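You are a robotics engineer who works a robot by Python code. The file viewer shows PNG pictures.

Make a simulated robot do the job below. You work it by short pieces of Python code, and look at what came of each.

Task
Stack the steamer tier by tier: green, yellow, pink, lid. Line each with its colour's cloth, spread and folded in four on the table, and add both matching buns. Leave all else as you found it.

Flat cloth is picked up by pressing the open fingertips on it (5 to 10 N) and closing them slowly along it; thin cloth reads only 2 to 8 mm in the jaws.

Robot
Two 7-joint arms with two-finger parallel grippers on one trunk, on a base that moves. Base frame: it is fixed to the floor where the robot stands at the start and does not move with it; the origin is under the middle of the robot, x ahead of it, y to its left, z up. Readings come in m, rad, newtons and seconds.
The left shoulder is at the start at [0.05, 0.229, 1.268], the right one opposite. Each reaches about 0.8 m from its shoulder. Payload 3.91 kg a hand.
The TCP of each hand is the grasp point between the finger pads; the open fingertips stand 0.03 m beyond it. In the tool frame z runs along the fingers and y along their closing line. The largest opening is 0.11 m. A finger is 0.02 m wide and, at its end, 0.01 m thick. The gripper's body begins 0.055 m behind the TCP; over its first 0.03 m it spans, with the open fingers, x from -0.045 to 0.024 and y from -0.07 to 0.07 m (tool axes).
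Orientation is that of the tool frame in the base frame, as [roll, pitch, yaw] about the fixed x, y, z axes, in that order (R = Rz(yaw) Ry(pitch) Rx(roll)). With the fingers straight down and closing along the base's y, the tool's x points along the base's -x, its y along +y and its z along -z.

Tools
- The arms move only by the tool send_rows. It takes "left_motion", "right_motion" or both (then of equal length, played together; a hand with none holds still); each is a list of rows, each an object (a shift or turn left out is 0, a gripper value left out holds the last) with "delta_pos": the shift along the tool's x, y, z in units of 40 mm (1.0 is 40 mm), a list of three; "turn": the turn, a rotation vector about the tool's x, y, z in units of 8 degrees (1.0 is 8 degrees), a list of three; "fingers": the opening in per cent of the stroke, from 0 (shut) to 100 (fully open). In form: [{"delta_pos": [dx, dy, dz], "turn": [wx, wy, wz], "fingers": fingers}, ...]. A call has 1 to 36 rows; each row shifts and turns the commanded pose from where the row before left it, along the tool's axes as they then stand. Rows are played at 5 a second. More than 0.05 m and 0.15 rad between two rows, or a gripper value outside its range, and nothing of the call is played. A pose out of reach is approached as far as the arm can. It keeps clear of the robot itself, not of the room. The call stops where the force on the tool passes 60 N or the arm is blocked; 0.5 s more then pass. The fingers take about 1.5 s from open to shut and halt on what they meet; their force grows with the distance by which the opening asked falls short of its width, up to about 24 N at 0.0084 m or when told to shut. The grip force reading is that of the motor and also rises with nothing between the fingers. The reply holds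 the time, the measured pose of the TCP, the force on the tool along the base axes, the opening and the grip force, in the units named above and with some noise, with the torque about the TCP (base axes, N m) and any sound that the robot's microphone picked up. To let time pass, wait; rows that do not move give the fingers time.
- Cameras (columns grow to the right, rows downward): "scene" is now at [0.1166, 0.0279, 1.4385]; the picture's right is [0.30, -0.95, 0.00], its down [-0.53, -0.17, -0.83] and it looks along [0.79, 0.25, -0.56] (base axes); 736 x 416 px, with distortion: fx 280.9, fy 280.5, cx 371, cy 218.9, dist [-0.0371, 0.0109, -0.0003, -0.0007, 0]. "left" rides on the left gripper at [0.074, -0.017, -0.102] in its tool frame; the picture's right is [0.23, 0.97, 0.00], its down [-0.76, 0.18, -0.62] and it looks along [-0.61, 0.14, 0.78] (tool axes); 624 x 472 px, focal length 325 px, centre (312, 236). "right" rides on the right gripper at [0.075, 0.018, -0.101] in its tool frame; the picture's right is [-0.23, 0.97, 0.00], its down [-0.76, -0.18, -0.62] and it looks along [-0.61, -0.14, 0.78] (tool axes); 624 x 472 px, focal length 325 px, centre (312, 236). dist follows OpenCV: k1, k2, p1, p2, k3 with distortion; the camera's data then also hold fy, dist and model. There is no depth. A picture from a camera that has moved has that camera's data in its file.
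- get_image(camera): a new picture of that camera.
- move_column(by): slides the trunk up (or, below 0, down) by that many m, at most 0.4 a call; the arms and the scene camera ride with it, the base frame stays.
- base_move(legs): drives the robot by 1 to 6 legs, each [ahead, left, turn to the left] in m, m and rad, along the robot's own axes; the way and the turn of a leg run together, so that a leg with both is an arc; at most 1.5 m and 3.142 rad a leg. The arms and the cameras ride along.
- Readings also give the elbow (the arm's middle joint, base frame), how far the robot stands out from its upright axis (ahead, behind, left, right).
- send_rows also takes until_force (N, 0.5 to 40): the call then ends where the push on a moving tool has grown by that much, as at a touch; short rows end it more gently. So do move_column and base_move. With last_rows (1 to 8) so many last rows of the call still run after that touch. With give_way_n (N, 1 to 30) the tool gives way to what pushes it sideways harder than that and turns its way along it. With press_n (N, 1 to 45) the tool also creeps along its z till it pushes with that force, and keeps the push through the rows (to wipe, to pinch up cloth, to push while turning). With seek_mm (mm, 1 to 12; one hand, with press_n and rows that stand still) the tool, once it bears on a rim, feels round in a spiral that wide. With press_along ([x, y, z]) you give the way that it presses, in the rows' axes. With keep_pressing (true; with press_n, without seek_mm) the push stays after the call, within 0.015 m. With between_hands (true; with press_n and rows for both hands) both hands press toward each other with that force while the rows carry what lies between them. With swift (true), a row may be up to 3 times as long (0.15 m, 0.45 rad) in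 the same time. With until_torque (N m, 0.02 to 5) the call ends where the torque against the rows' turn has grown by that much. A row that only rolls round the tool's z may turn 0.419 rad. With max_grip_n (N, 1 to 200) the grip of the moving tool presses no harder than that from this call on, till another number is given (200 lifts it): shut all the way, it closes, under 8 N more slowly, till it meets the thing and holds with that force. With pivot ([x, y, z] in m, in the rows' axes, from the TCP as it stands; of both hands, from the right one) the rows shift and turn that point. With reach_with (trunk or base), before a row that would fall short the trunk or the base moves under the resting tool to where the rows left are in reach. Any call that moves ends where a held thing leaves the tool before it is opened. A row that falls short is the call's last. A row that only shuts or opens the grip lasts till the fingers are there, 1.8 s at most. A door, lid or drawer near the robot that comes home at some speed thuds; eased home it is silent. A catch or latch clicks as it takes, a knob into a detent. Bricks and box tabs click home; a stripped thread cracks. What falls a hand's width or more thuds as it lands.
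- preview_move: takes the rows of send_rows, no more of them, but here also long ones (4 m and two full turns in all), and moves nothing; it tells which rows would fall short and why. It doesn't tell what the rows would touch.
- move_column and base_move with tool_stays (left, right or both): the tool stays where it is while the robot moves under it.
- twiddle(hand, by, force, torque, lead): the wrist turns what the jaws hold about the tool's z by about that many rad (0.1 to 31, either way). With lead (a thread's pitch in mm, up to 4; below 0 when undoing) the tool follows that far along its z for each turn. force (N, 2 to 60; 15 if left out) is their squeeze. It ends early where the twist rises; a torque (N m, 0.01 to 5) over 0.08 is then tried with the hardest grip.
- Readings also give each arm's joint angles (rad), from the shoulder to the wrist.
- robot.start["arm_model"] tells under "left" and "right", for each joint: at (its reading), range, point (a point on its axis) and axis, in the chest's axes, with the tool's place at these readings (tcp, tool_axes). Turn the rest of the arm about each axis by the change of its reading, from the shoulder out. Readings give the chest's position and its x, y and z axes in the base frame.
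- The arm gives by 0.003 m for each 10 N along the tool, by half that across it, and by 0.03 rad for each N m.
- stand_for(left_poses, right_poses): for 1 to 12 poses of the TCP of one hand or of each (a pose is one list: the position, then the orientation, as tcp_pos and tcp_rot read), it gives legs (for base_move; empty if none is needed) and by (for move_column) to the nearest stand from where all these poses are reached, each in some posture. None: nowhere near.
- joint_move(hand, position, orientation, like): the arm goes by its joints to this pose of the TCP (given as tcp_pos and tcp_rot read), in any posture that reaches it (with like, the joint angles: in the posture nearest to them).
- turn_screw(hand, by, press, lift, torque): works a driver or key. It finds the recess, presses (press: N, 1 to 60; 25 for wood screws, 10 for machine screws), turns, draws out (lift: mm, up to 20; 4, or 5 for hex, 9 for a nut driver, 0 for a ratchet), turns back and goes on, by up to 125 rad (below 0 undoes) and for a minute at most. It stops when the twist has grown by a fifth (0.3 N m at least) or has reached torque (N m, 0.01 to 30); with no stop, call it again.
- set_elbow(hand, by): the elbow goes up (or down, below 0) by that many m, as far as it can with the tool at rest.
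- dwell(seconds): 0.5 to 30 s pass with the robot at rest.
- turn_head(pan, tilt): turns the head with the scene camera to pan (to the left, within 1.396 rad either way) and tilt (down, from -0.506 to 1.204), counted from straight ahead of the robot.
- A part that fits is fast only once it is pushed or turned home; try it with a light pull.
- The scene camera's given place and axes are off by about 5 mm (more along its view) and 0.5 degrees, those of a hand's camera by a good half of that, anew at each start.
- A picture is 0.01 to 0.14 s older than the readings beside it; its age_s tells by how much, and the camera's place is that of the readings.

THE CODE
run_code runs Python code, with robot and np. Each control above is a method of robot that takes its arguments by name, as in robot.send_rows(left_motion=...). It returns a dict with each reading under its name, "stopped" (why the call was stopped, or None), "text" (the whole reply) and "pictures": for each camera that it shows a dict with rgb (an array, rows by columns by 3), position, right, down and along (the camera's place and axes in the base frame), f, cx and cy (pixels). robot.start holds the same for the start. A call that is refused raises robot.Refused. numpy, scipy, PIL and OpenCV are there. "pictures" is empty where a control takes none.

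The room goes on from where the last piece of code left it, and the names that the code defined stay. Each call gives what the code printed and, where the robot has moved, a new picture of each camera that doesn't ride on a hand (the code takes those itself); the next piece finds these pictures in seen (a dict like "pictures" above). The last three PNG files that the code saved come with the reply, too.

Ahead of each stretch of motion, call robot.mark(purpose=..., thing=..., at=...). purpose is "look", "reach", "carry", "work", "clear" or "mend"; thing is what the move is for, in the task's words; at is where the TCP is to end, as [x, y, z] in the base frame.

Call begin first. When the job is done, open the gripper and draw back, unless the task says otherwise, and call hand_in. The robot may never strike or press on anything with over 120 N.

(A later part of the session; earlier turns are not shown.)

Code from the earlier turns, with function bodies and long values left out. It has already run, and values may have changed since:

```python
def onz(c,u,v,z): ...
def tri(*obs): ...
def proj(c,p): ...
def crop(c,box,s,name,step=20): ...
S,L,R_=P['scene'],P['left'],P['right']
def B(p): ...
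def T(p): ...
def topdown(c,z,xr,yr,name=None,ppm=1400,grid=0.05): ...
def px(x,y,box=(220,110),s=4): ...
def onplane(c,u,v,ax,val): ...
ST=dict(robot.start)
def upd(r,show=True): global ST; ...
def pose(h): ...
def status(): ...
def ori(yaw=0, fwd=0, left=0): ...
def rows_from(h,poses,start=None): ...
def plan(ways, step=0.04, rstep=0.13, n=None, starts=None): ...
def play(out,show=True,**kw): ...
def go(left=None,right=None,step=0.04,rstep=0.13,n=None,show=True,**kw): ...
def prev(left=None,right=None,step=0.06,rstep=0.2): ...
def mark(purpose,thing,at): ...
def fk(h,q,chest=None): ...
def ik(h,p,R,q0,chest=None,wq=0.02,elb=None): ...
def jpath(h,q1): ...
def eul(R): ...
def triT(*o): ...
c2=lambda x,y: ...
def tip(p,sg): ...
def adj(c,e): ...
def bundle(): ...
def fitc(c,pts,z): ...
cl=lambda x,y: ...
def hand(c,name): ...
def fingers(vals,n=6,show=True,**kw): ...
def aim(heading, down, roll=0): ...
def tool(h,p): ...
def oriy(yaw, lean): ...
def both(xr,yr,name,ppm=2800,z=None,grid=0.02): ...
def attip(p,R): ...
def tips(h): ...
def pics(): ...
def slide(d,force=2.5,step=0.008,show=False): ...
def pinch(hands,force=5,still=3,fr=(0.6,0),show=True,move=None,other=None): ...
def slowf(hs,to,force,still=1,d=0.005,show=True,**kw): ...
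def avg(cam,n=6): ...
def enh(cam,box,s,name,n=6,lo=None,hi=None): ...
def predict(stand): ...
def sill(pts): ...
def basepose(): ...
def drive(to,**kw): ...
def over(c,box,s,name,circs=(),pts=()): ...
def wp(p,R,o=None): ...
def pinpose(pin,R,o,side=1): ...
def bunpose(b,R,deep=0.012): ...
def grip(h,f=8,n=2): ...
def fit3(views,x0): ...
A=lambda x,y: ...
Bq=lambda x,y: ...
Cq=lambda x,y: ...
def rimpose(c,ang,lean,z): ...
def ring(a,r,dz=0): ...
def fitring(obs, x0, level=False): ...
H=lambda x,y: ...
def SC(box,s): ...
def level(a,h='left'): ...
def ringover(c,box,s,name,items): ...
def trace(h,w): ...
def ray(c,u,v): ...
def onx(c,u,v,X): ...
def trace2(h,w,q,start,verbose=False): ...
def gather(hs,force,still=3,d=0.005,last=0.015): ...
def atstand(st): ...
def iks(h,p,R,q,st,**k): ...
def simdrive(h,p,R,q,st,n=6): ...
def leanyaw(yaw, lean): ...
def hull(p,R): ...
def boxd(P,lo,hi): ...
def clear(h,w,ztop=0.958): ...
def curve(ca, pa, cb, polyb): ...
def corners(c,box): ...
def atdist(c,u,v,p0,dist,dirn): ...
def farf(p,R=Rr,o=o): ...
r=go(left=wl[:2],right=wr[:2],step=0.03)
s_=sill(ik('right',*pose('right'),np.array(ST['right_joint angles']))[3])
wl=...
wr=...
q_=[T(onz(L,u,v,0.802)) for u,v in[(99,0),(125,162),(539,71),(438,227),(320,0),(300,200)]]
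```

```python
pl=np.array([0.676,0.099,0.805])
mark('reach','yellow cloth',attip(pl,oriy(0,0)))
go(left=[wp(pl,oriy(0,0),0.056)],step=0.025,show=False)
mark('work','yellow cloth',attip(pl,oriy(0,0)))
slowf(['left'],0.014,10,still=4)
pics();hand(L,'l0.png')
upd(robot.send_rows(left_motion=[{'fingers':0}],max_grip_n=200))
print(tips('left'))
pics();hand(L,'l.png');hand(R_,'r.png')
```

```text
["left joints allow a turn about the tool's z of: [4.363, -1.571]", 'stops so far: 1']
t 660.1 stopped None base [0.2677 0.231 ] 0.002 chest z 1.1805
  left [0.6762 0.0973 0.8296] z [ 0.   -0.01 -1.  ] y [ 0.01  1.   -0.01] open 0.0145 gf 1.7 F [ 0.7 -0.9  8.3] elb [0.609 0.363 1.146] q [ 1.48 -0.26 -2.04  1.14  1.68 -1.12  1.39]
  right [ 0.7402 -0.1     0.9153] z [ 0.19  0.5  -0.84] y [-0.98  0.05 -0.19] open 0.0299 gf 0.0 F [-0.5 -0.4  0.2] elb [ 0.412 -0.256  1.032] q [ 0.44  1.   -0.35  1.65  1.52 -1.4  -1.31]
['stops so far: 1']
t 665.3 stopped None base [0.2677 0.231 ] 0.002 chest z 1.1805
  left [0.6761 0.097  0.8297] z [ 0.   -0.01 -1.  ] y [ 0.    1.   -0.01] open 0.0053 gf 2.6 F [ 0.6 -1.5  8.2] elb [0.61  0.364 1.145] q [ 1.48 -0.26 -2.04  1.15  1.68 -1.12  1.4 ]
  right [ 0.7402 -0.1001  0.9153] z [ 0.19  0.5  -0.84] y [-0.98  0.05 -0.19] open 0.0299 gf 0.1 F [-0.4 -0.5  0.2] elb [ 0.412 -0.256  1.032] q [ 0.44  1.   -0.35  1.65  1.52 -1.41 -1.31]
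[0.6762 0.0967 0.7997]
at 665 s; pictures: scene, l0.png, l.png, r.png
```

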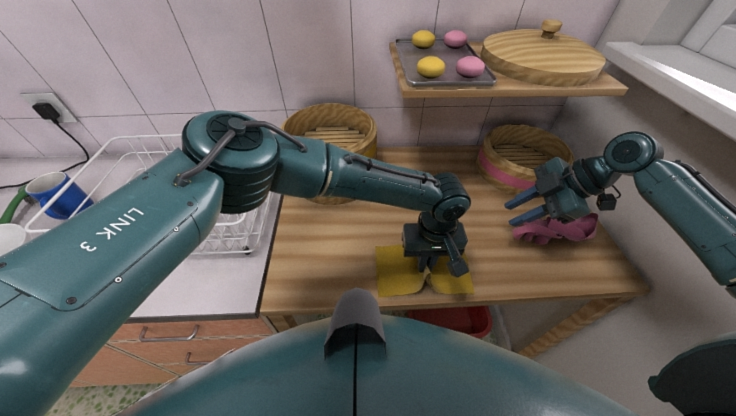

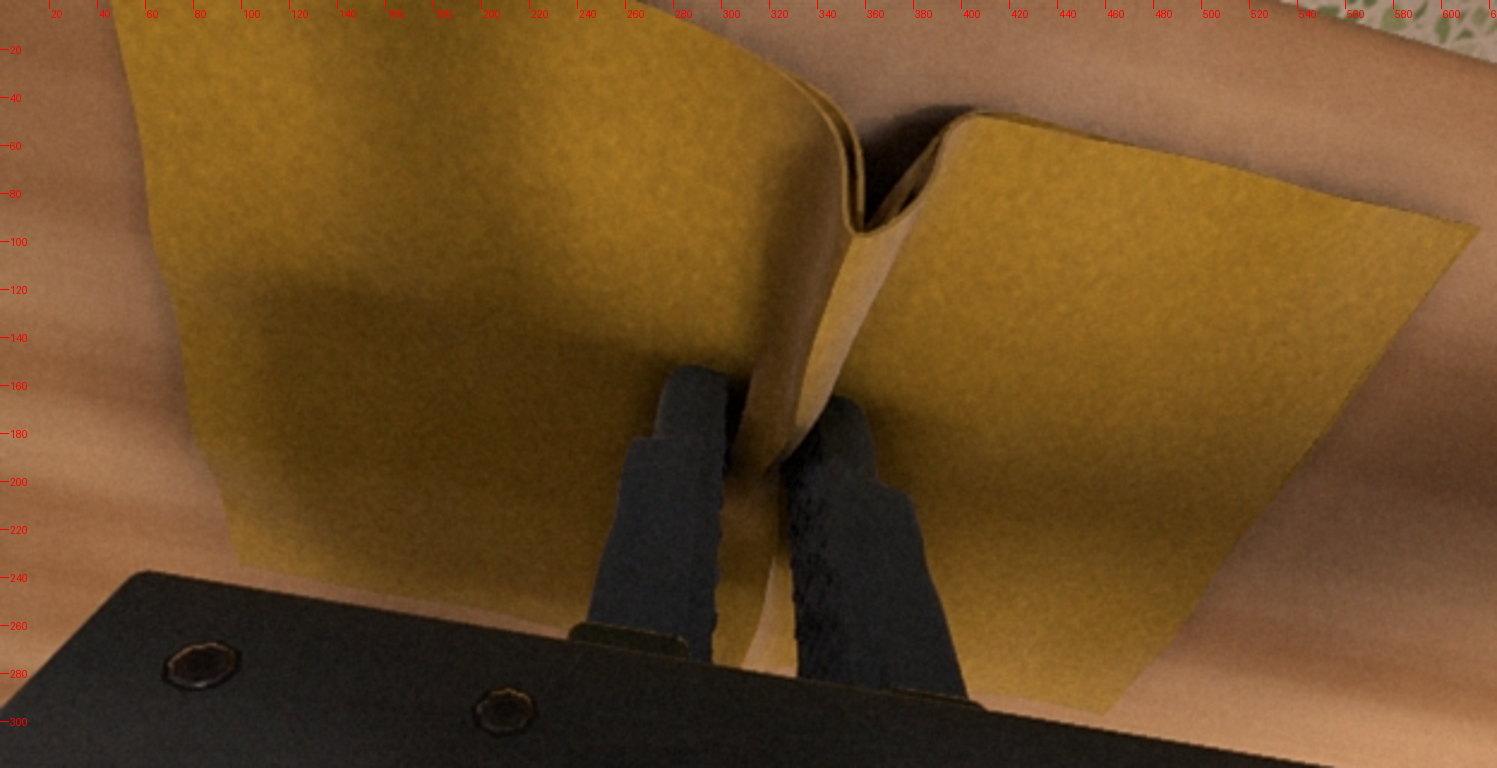

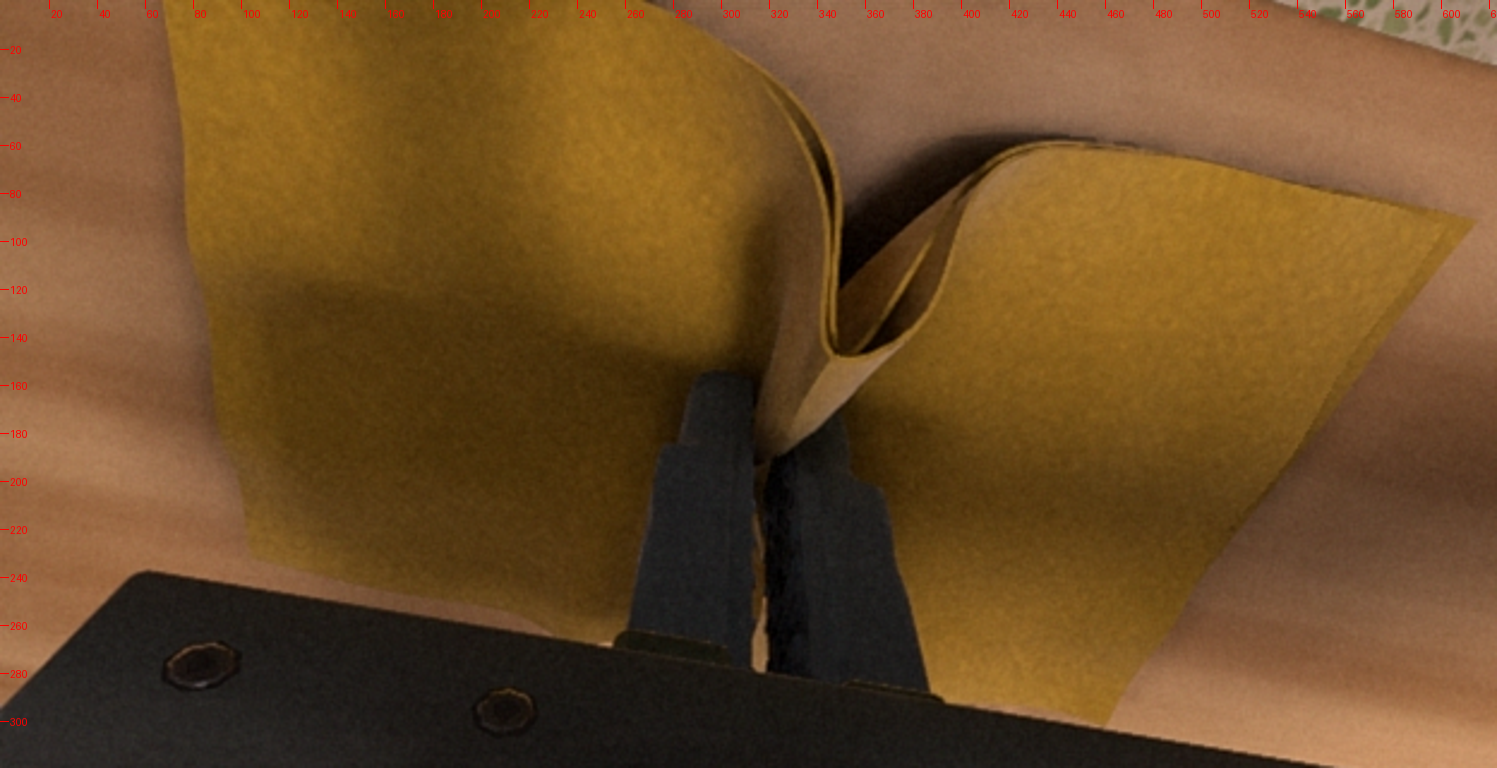

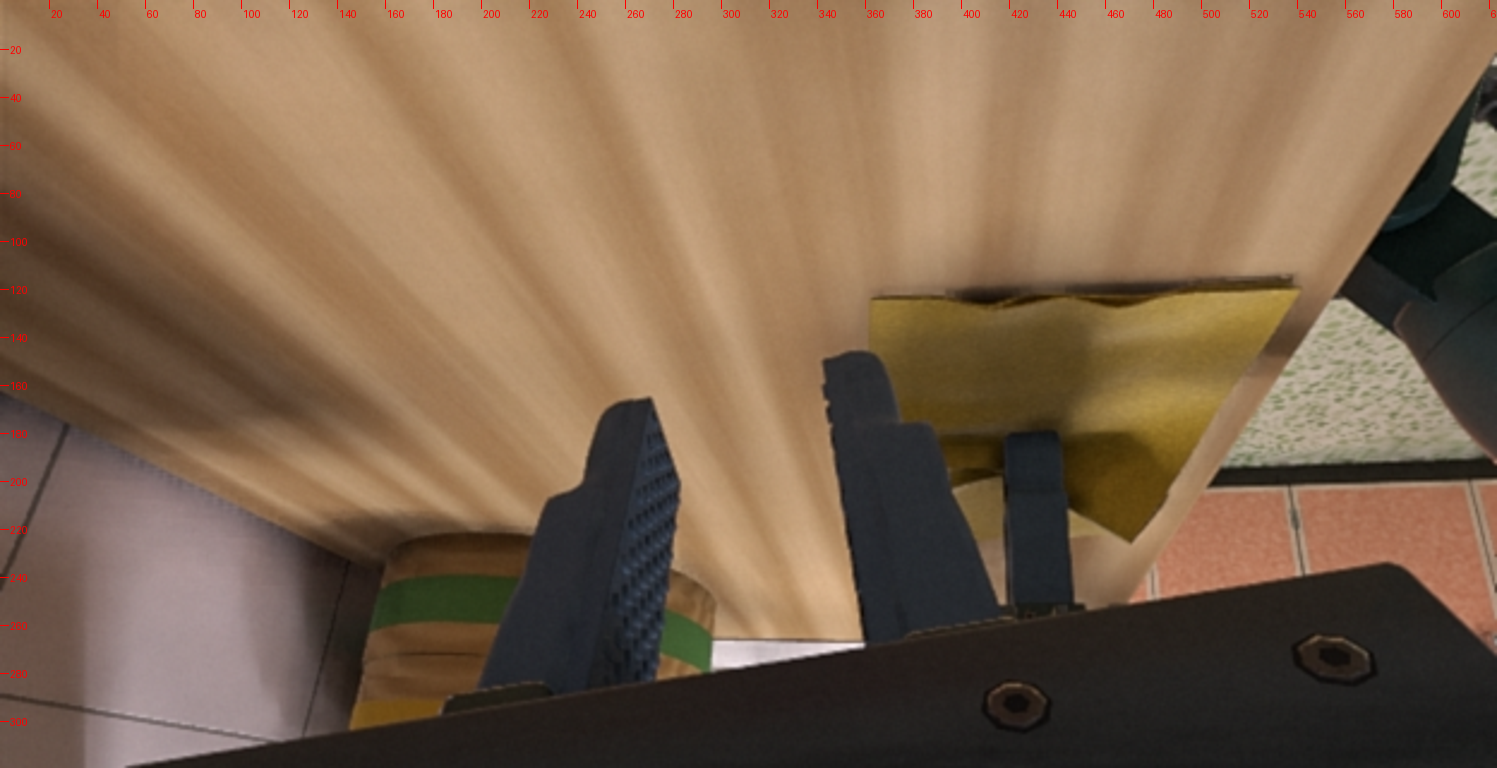

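```python
wl=[wp((0.676,0.098,0.83),oriy(0,0),0),wp((0.672,0.105,0.90),oriy(-5,0),0),wp((0.645,0.14,0.945),oriy(-45,0),0),wp((0.60,0.175,0.94),oriy(-90,0),0)]
trace('left',wl)
mark('work','yellow cloth',(0.74,0.19,0.84))
go(left=wl,step=0.03,rstep=0.12)
pics();hand(L,'l.png');crop(S,(320,200,460,330),7,'s.png',10)
```

```text
left sill 0.428 err 0.0 0.0 end q [ 1.75  0.08 -1.8   1.84  1.7  -1.32  0.14] elbow [0.622 0.466 1.233] wrist [0.6   0.175 1.16 ]
["left joints allow a turn about the tool's z of: [3.142, -3.316]", 'stops so far: 1']
t 669.1 stopped None base [0.2677 0.231 ] 0.002 chest z 1.1797
  left [0.6009 0.1757 0.9664] z [-0.01  0.   -1.  ] y [ 1.    0.   -0.01] open 0.0026 gf 24.2 F [ 0.  -0.4  0.1] elb [0.623 0.466 1.228] q [ 1.74  0.08 -1.8   1.83  1.7  -1.32  0.13]
  right [ 0.7405 -0.1001  0.915 ] z [ 0.19  0.5  -0.84] y [-0.98  0.05 -0.19] open 0.0299 gf 0.2 F [-0.4 -0.3 -0.1] elb [ 0.412 -0.256  1.032] q [ 0.44  1.   -0.35  1.65  1.52 -1.41 -1.31]
at 670 s; pictures: scene, l.png, s.png
```

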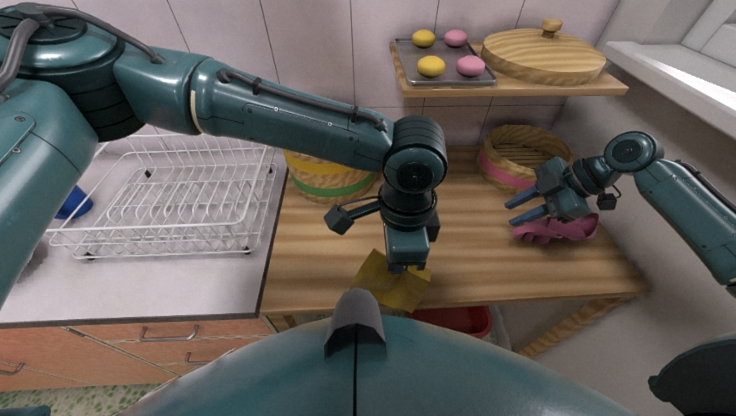

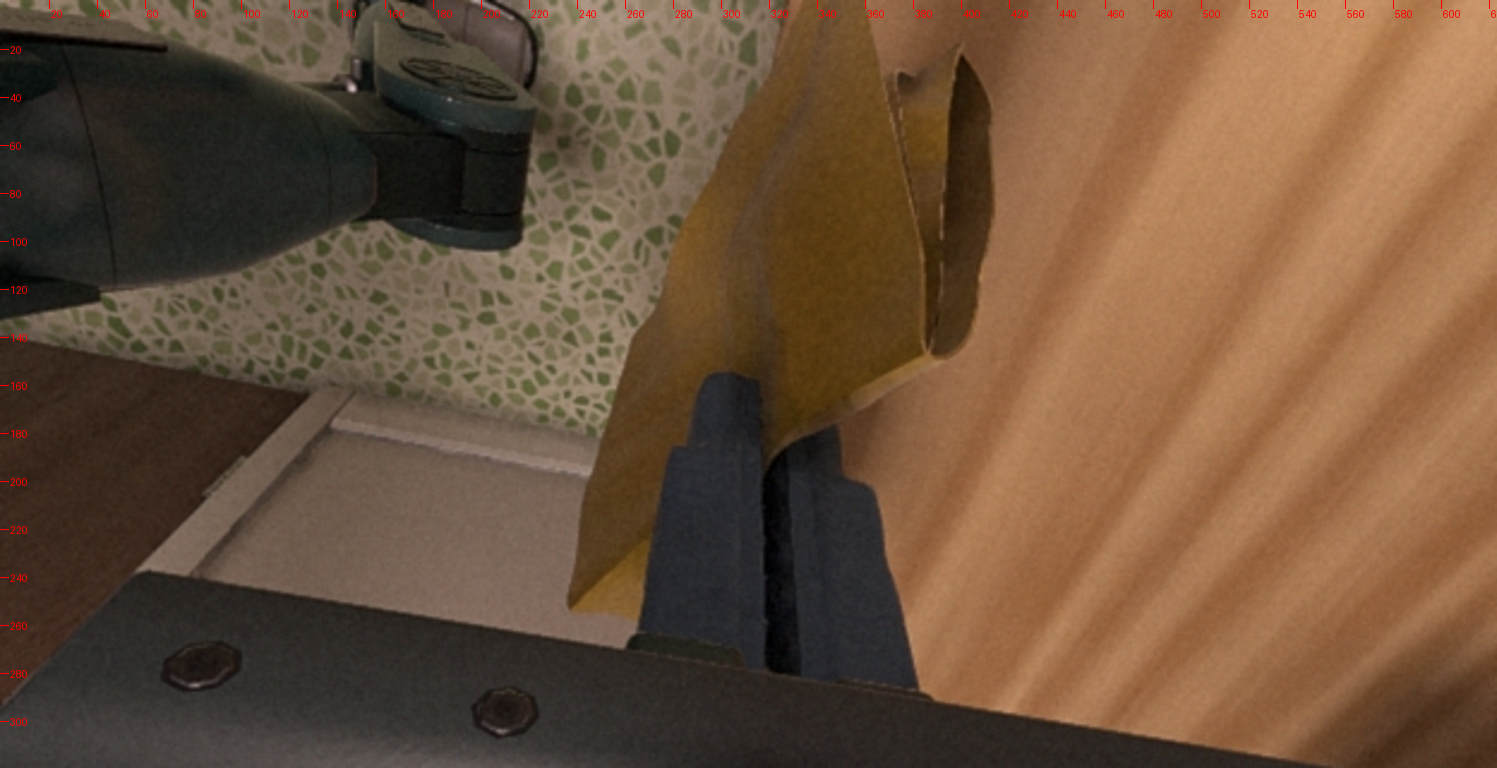

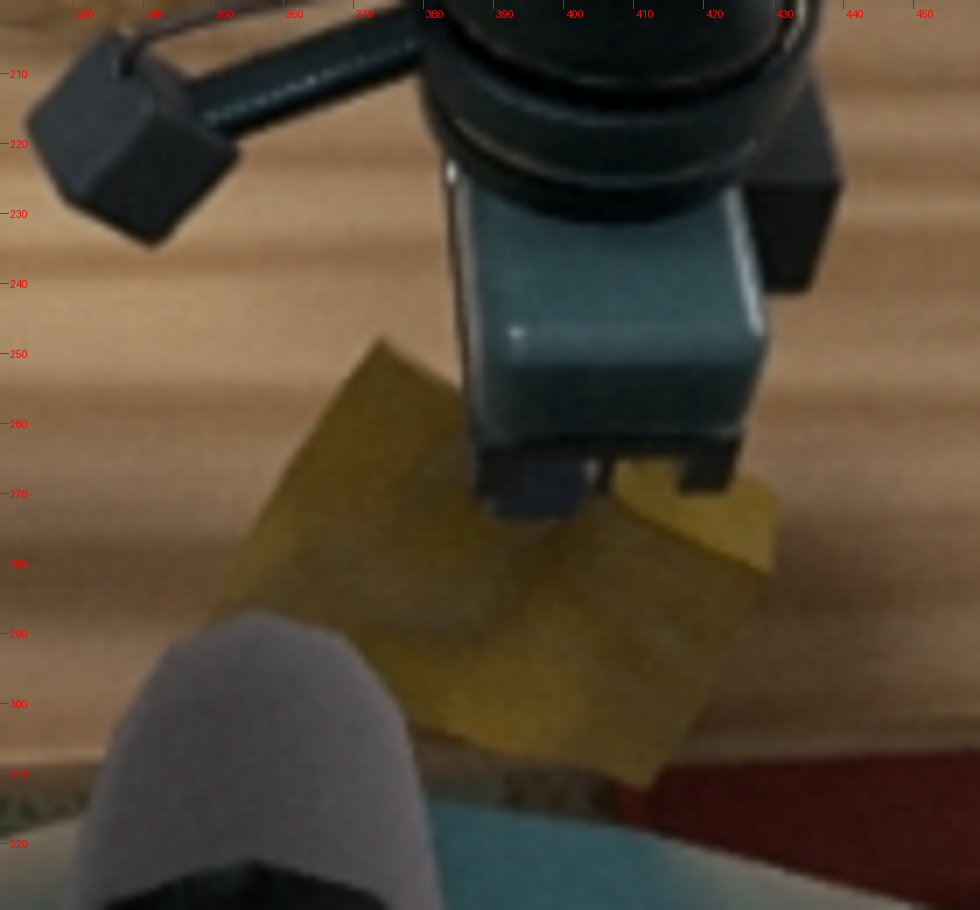

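```python
robot.dwell(seconds=0.8)
pics();hand(L,'l.png');crop(S,(320,200,460,330),7,'s.png',10);status()
```

```text
t 669.1 stopped None base [0.2677 0.231 ] 0.002 chest z 1.1797
  left [0.6009 0.1757 0.9664] z [-0.01  0.   -1.  ] y [ 1.    0.   -0.01] open 0.0026 gf 24.2 F [ 0.  -0.4  0.1] elb [0.623 0.466 1.228] q [ 1.74  0.08 -1.8   1.83  1.7  -1.32  0.13]
  right [ 0.7405 -0.1001  0.915 ] z [ 0.19  0.5  -0.84] y [-0.98  0.05 -0.19] open 0.0299 gf 0.2 F [-0.4 -0.3 -0.1] elb [ 0.412 -0.256  1.032] q [ 0.44  1.   -0.35  1.65  1.52 -1.41 -1.31]
at 670 s; pictures: scene, l.png, s.png
```

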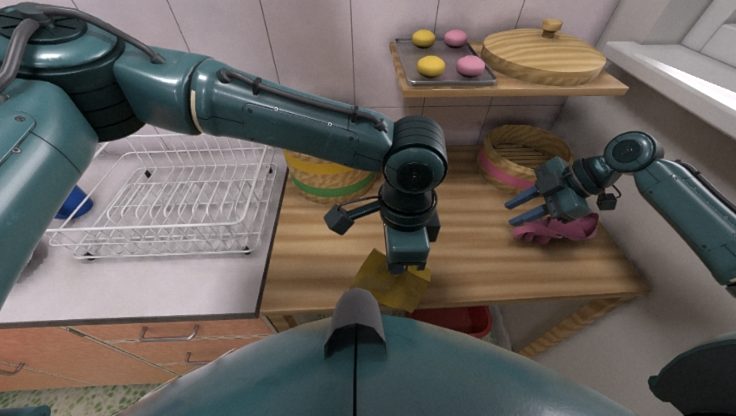

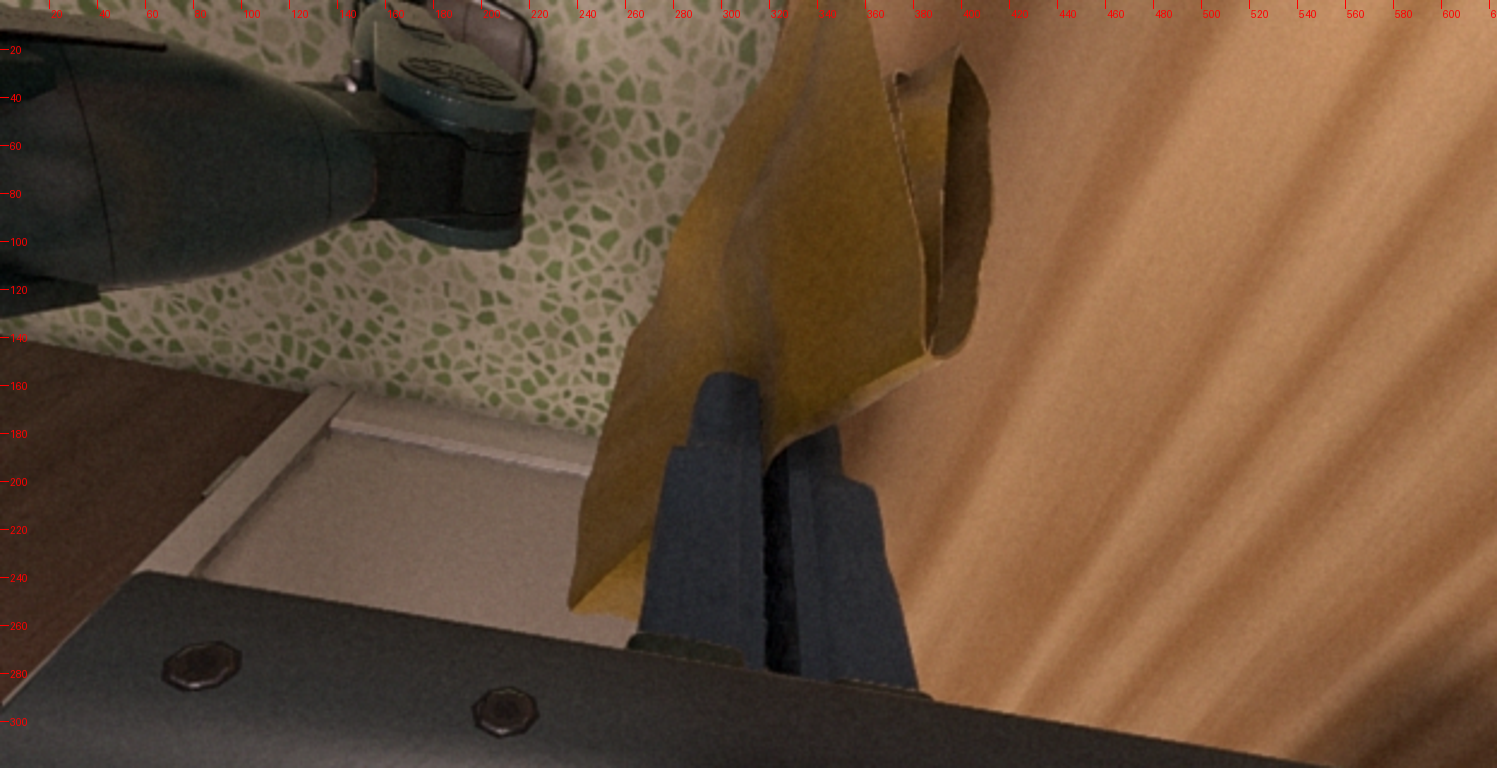

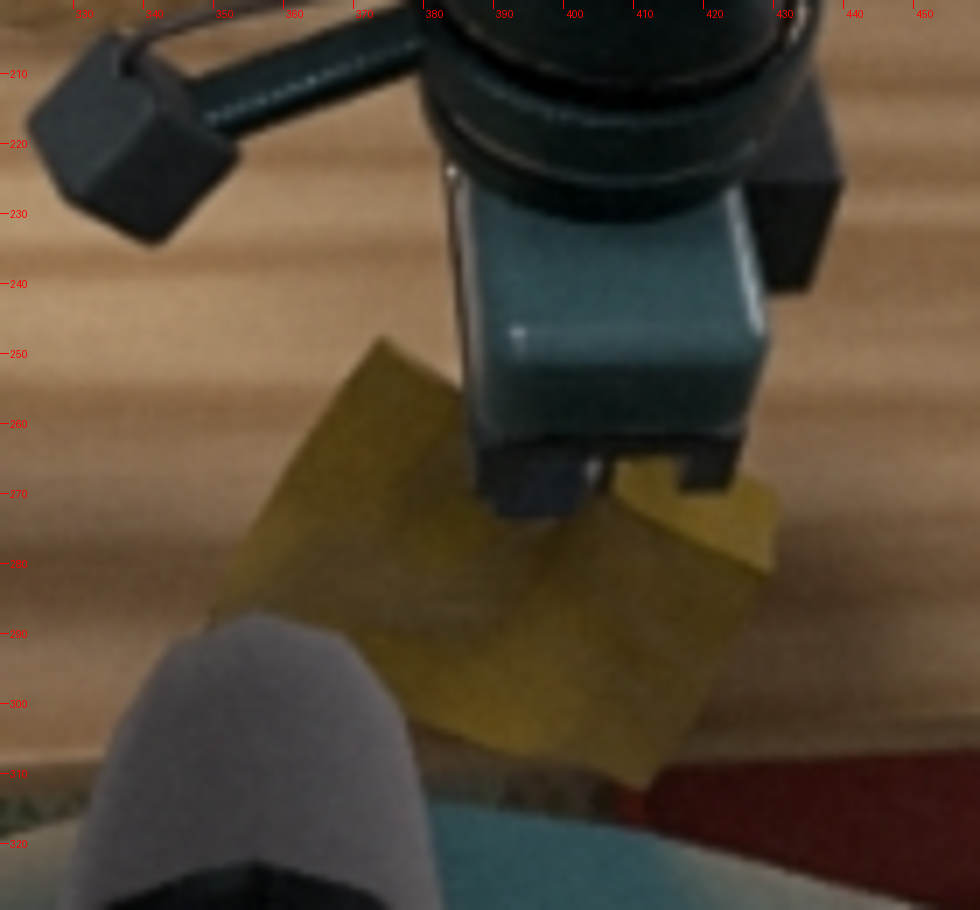

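```python
wl=[wp((0.562,0.183,0.915),oriy(-80,0)),wp((0.556,0.185,0.872),oriy(-76,0)),wp((0.62,0.186,0.86),oriy(-80,0)),wp((0.685,0.188,0.845),ori(-86,-10,0)),wp((0.712,0.19,0.825),ori(-90,-18,0)),wp((0.73,0.19,0.809),ori(-90,-24,0))]
trace('left',wl);clear('left',wl);prev(left=wl)
go(left=wl,step=0.022)
pics();hand(L,'l.png');hand(R_,'r.png');topdown(S,0.803,(0.56,0.80),(0.08,0.30),'s.png',4000,0.02)
```

```text
left sill 0.508 err 0.0 0.0 end q [ 1.32 -0.2  -1.81  0.59  1.89 -1.56 -0.81] elbow [0.607 0.382 1.101] wrist [0.819 0.19  1.01 ]
left shelf, stack, back wall, right wall [0.143 0.048 0.269 0.501]
every row is in reach
["left joints allow a turn about the tool's z of: [2.094, -3.84]", 'stops so far: 1']
t 673.9 stopped None base [0.2677 0.231 ] 0.002 chest z 1.1802
  left [0.7421 0.1898 0.8369] z [-0.4  -0.   -0.92] y [ 0.92 -0.   -0.4 ] open 0.0026 gf 23.5 F [-0.6 -0.5  0.5] elb [0.608 0.385 1.104] q [ 1.33 -0.18 -1.83  0.62  1.9  -1.54 -0.8 ]
  right [ 0.7405 -0.1001  0.9151] z [ 0.19  0.5  -0.84] y [-0.98  0.05 -0.19] open 0.0299 gf 0.0 F [-0.4 -0.3  0. ] elb [ 0.412 -0.256  1.032] q [ 0.44  1.   -0.35  1.65  1.52 -1.41 -1.31]
at 674 s; pictures: scene, l.png, r.png, s.png
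```

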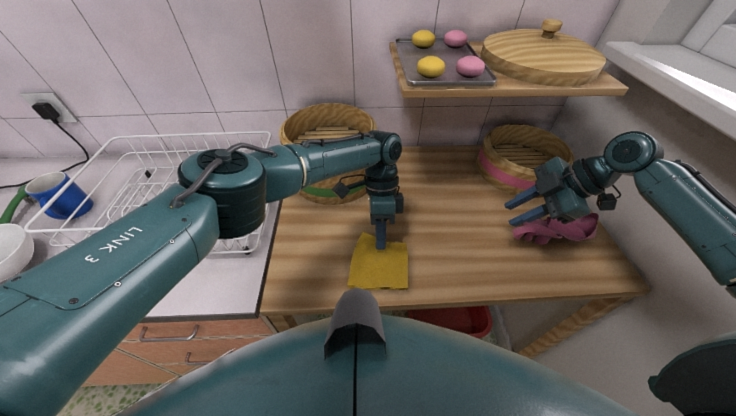

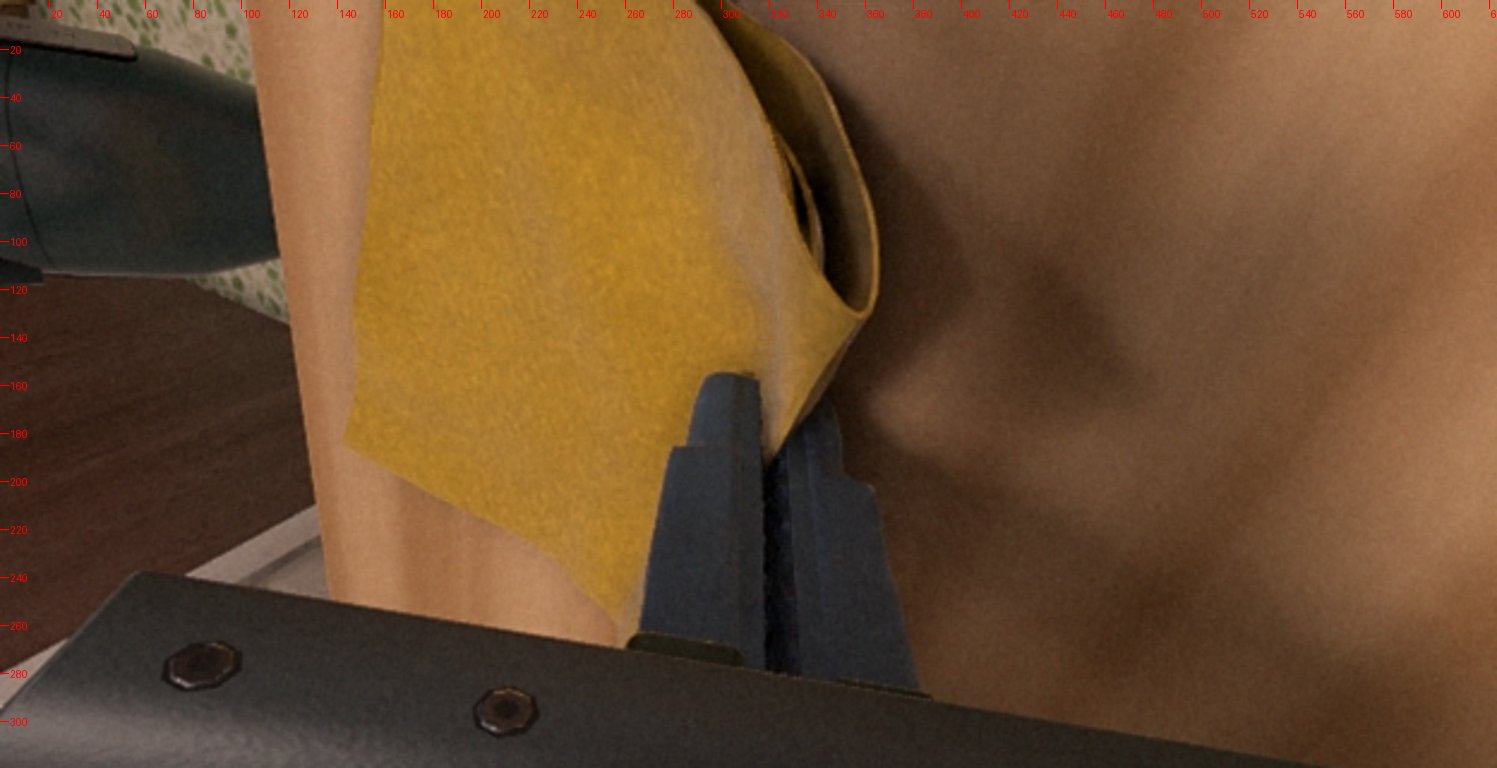

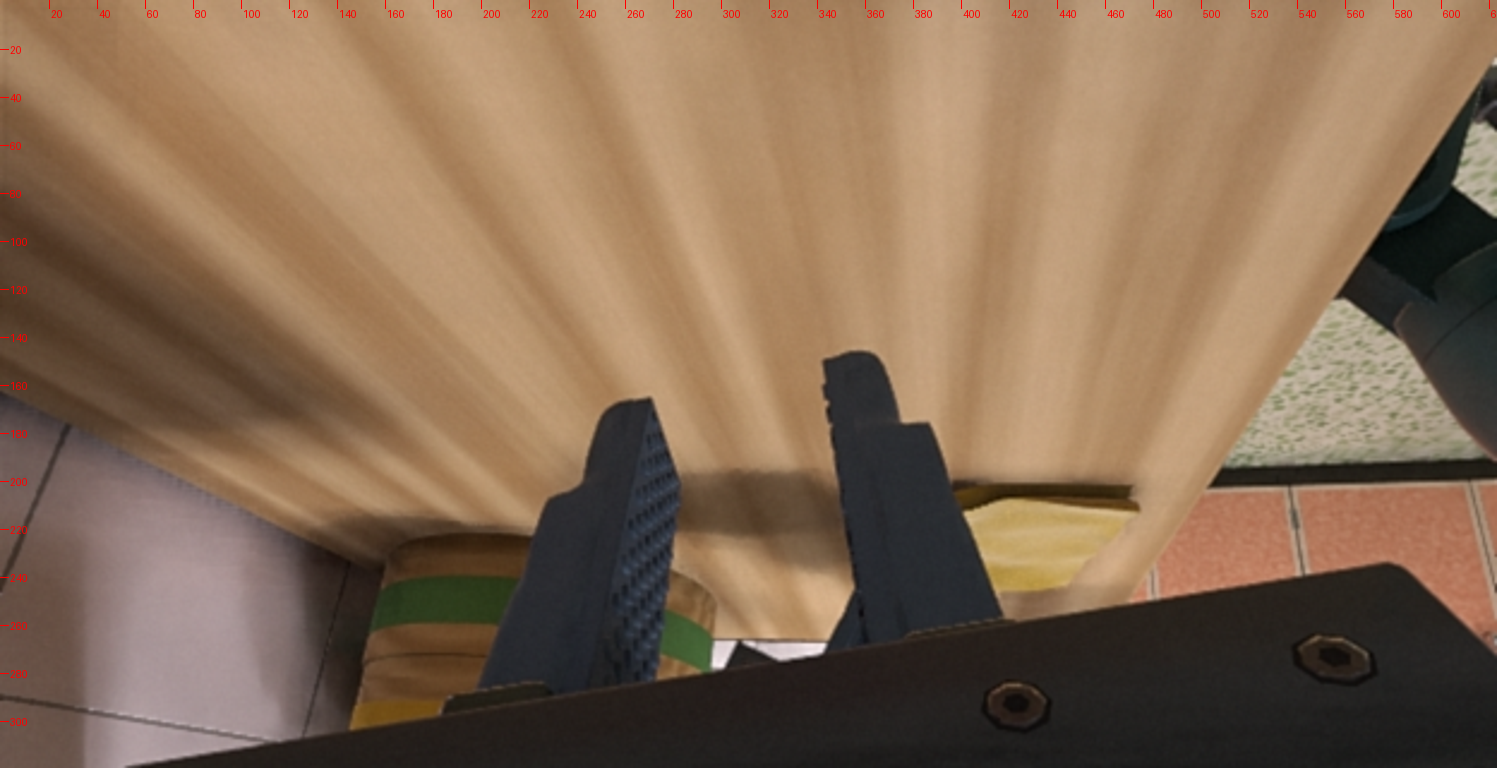

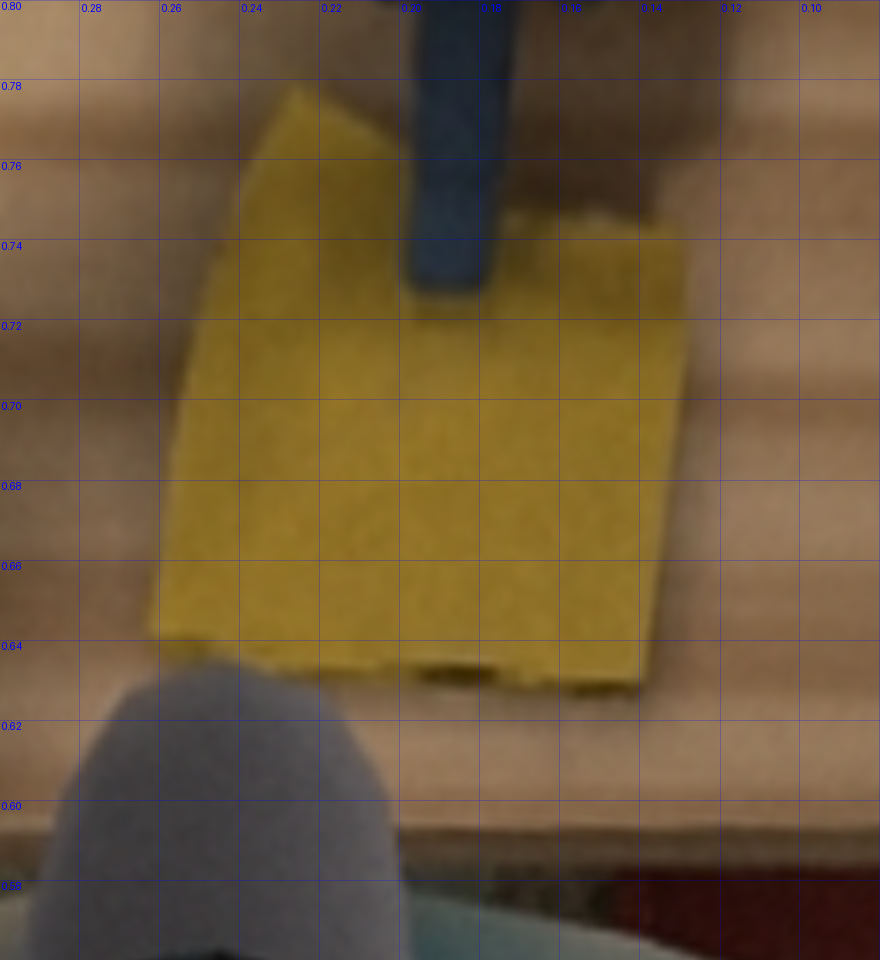

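```python
mark('clear','yellow cloth',pose('left')[0])
p,R=pose('left')
# open with the lower finger staying nearly where it is
play({'left':[(p-R[:,1]*0.004,R,0.015),(p-R[:,1]*0.008,R,0.028),(p-R[:,1]*0.008,R,0.028)]},True)
pics();hand(L,'l.png');topdown(S,0.803,(0.56,0.80),(0.08,0.30),'s.png',4000,0.02)
```

```text
["left joints allow a turn about the tool's z of: [2.269, -3.84]", 'stops so far: 1']
t 674.5 stopped None base [0.2677 0.231 ] 0.002 chest z 1.1802
  left [0.7358 0.1898 0.8408] z [-0.4  -0.   -0.91] y [ 0.91 -0.   -0.4 ] open 0.0276 gf 0.0 F [-0.2 -0.8  0.2] elb [0.611 0.392 1.106] q [ 1.34 -0.16 -1.82  0.68  1.9  -1.54 -0.77]
  right [ 0.7404 -0.1     0.915 ] z [ 0.19  0.5  -0.84] y [-0.98  0.05 -0.19] open 0.0299 gf 0.1 F [-0.4 -0.1  0.1] elb [ 0.412 -0.256  1.032] q [ 0.44  1.   -0.35  1.65  1.52 -1.41 -1.31]
at 675 s; pictures: scene, l.png, s.png
```

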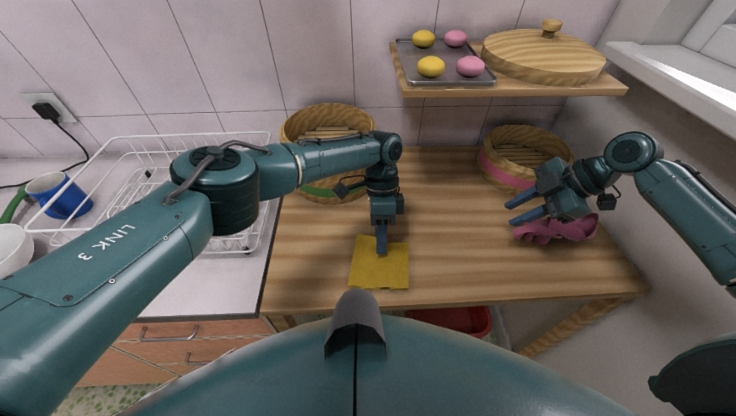

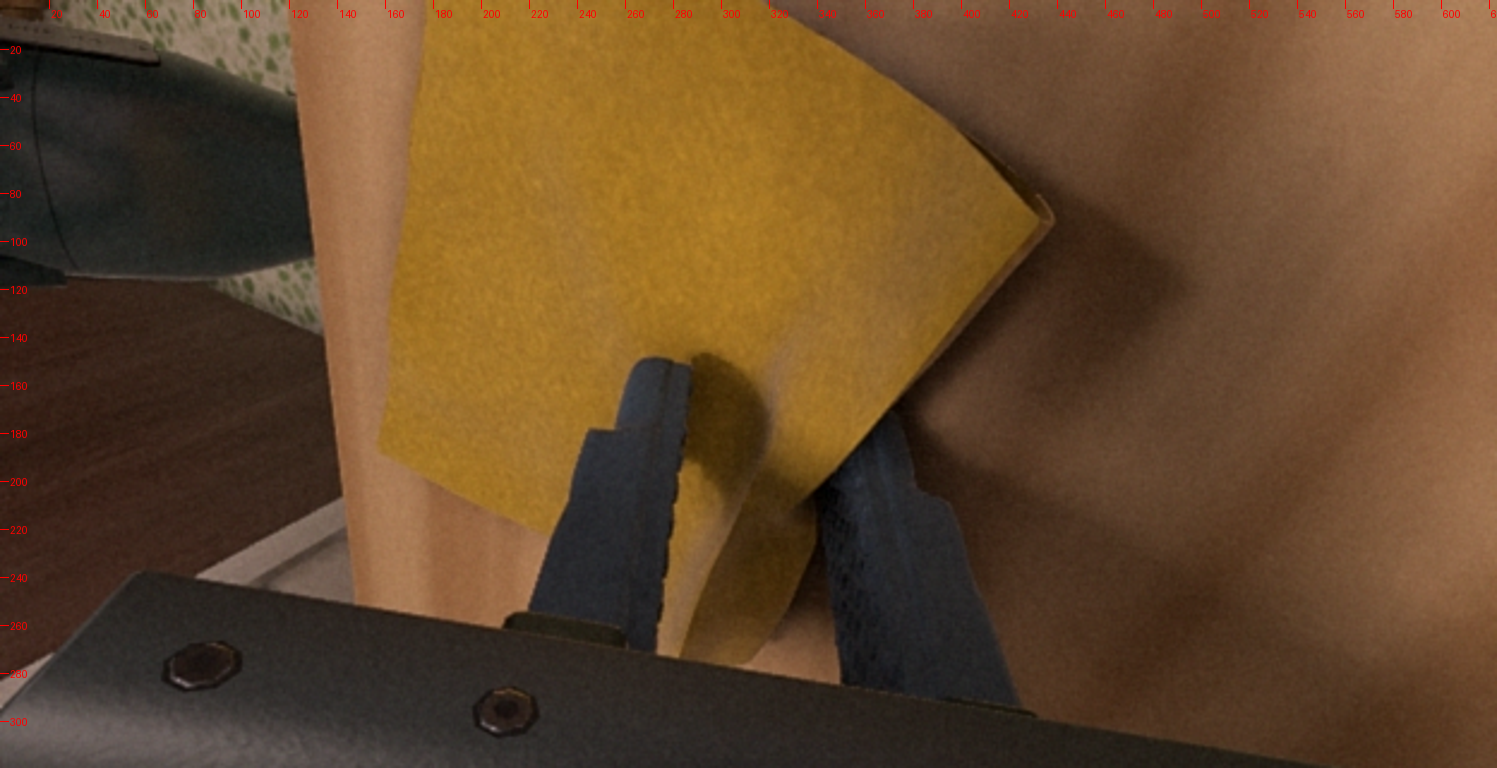

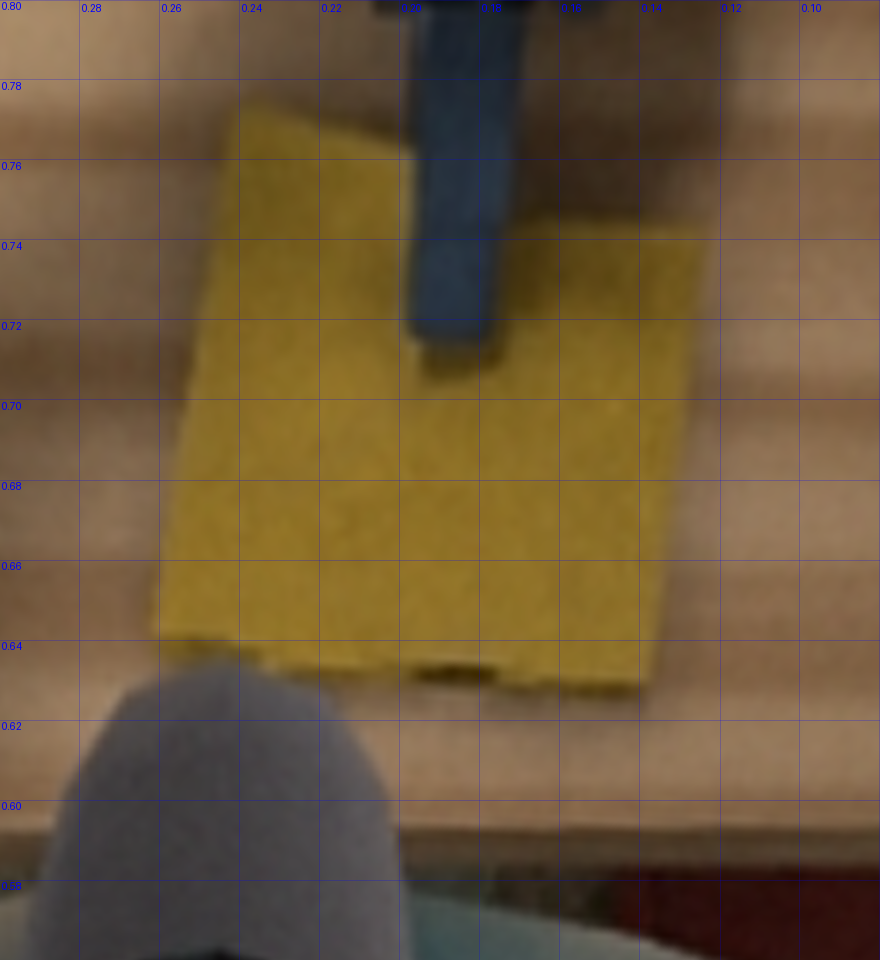

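```python
def lowf(X,z,R,o,Y=0.19):  # inner tip corner of the lower (far) finger at X,z
    return wp(np.array([X,Y,z])-R[:,1]*o/2,R,o)
p,R=pose('left');print(tips('left')+R[:,1]*0.0138)
Rl=ori(-92,-26,0)
go(left=[lowf(0.748,0.8065,Rl,0.034)],step=0.005)
pics();hand(L,'l.png')
```

```text
[0.7363 0.1898 0.8078]
["left joints allow a turn about the tool's z of: [2.094, -3.84]", 'stops so far: 1']
t 675.7 stopped None base [0.2677 0.231 ] 0.002 chest z 1.1802
  left [0.7452 0.1906 0.8414] z [-0.44  0.   -0.9 ] y [ 0.9  -0.03 -0.44] open 0.0335 gf 0.1 F [-0.5 -0.6  0.4] elb [0.602 0.367 1.101] q [ 1.31 -0.24 -1.81  0.47  1.91 -1.61 -0.91]
  right [ 0.7405 -0.1002  0.9149] z [ 0.19  0.5  -0.84] y [-0.98  0.05 -0.19] open 0.0299 gf 0.1 F [-0.5 -0.2  0.1] elb [ 0.412 -0.256  1.032] q [ 0.44  1.   -0.35  1.65  1.52 -1.41 -1.31]
at 676 s; pictures: scene, l.png
```

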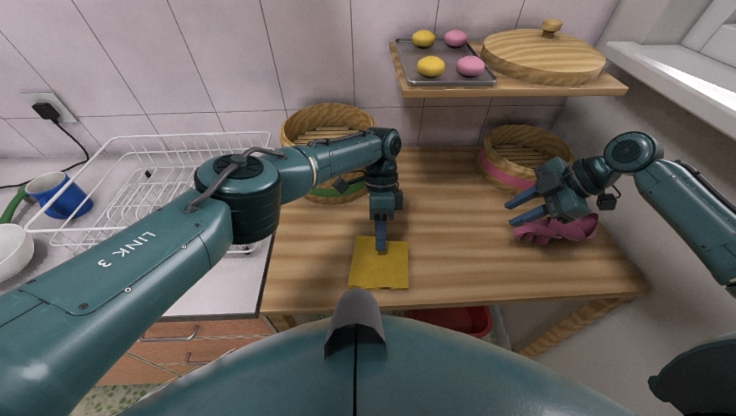

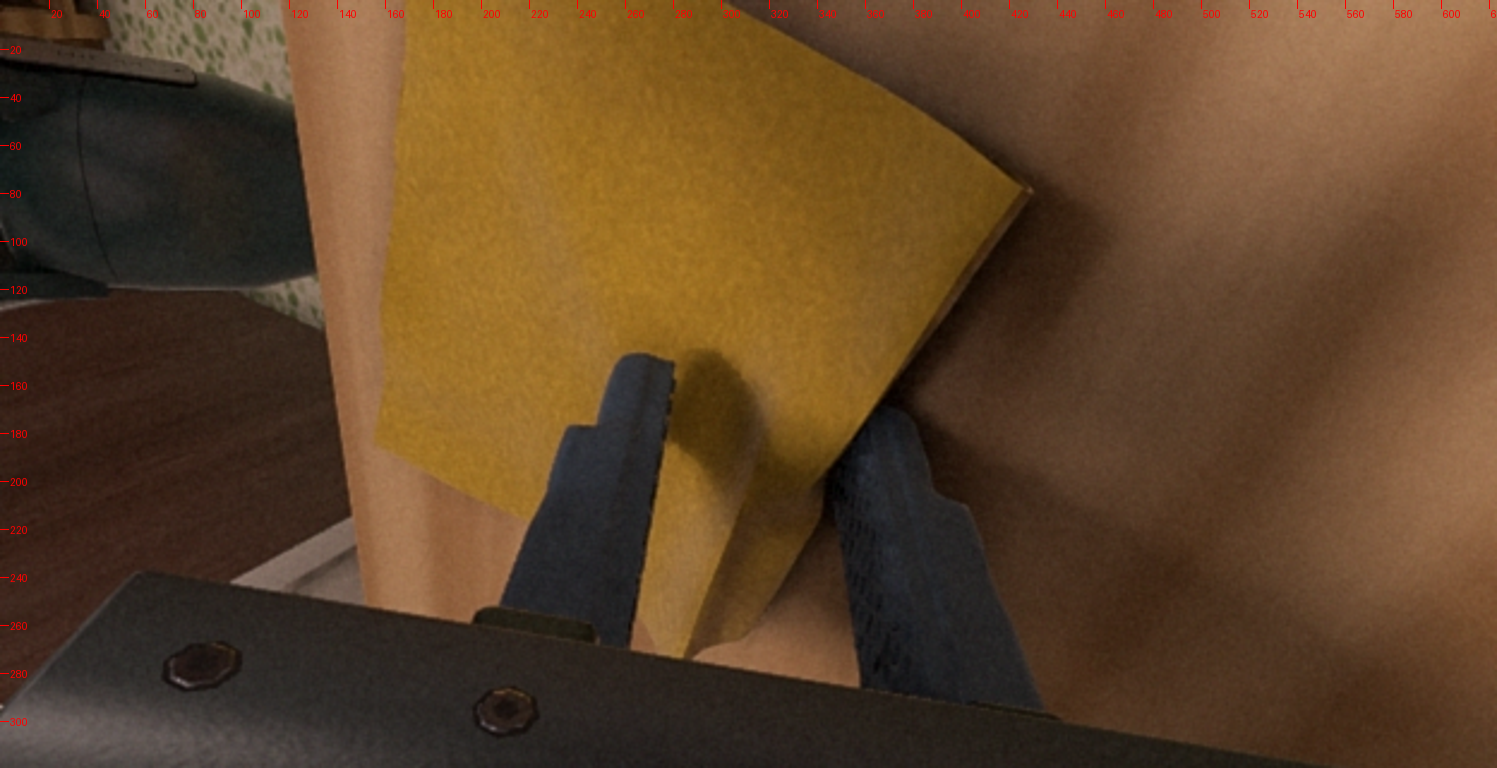

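```python
upd(robot.dwell(seconds=1.0),False)
pics();enh('left',(260,40,460,290),4.4,'l.png',n=8,lo=15,hi=120);enh('scene',(335,215,425,300),11,'s.png',n=8,lo=30,hi=150)
print(triT((S,356.5,236),(L,429,78)),triT((S,408.5,241.5),(L,285,275)))
```

```text
(array([0.7632, 0.2421, 0.8065]), [0.0008, 0.0008]) (array([0.7303, 0.1271, 0.82  ]), [0.0024, 0.0024])
at 677 s; pictures: scene, l.png, s.png
```

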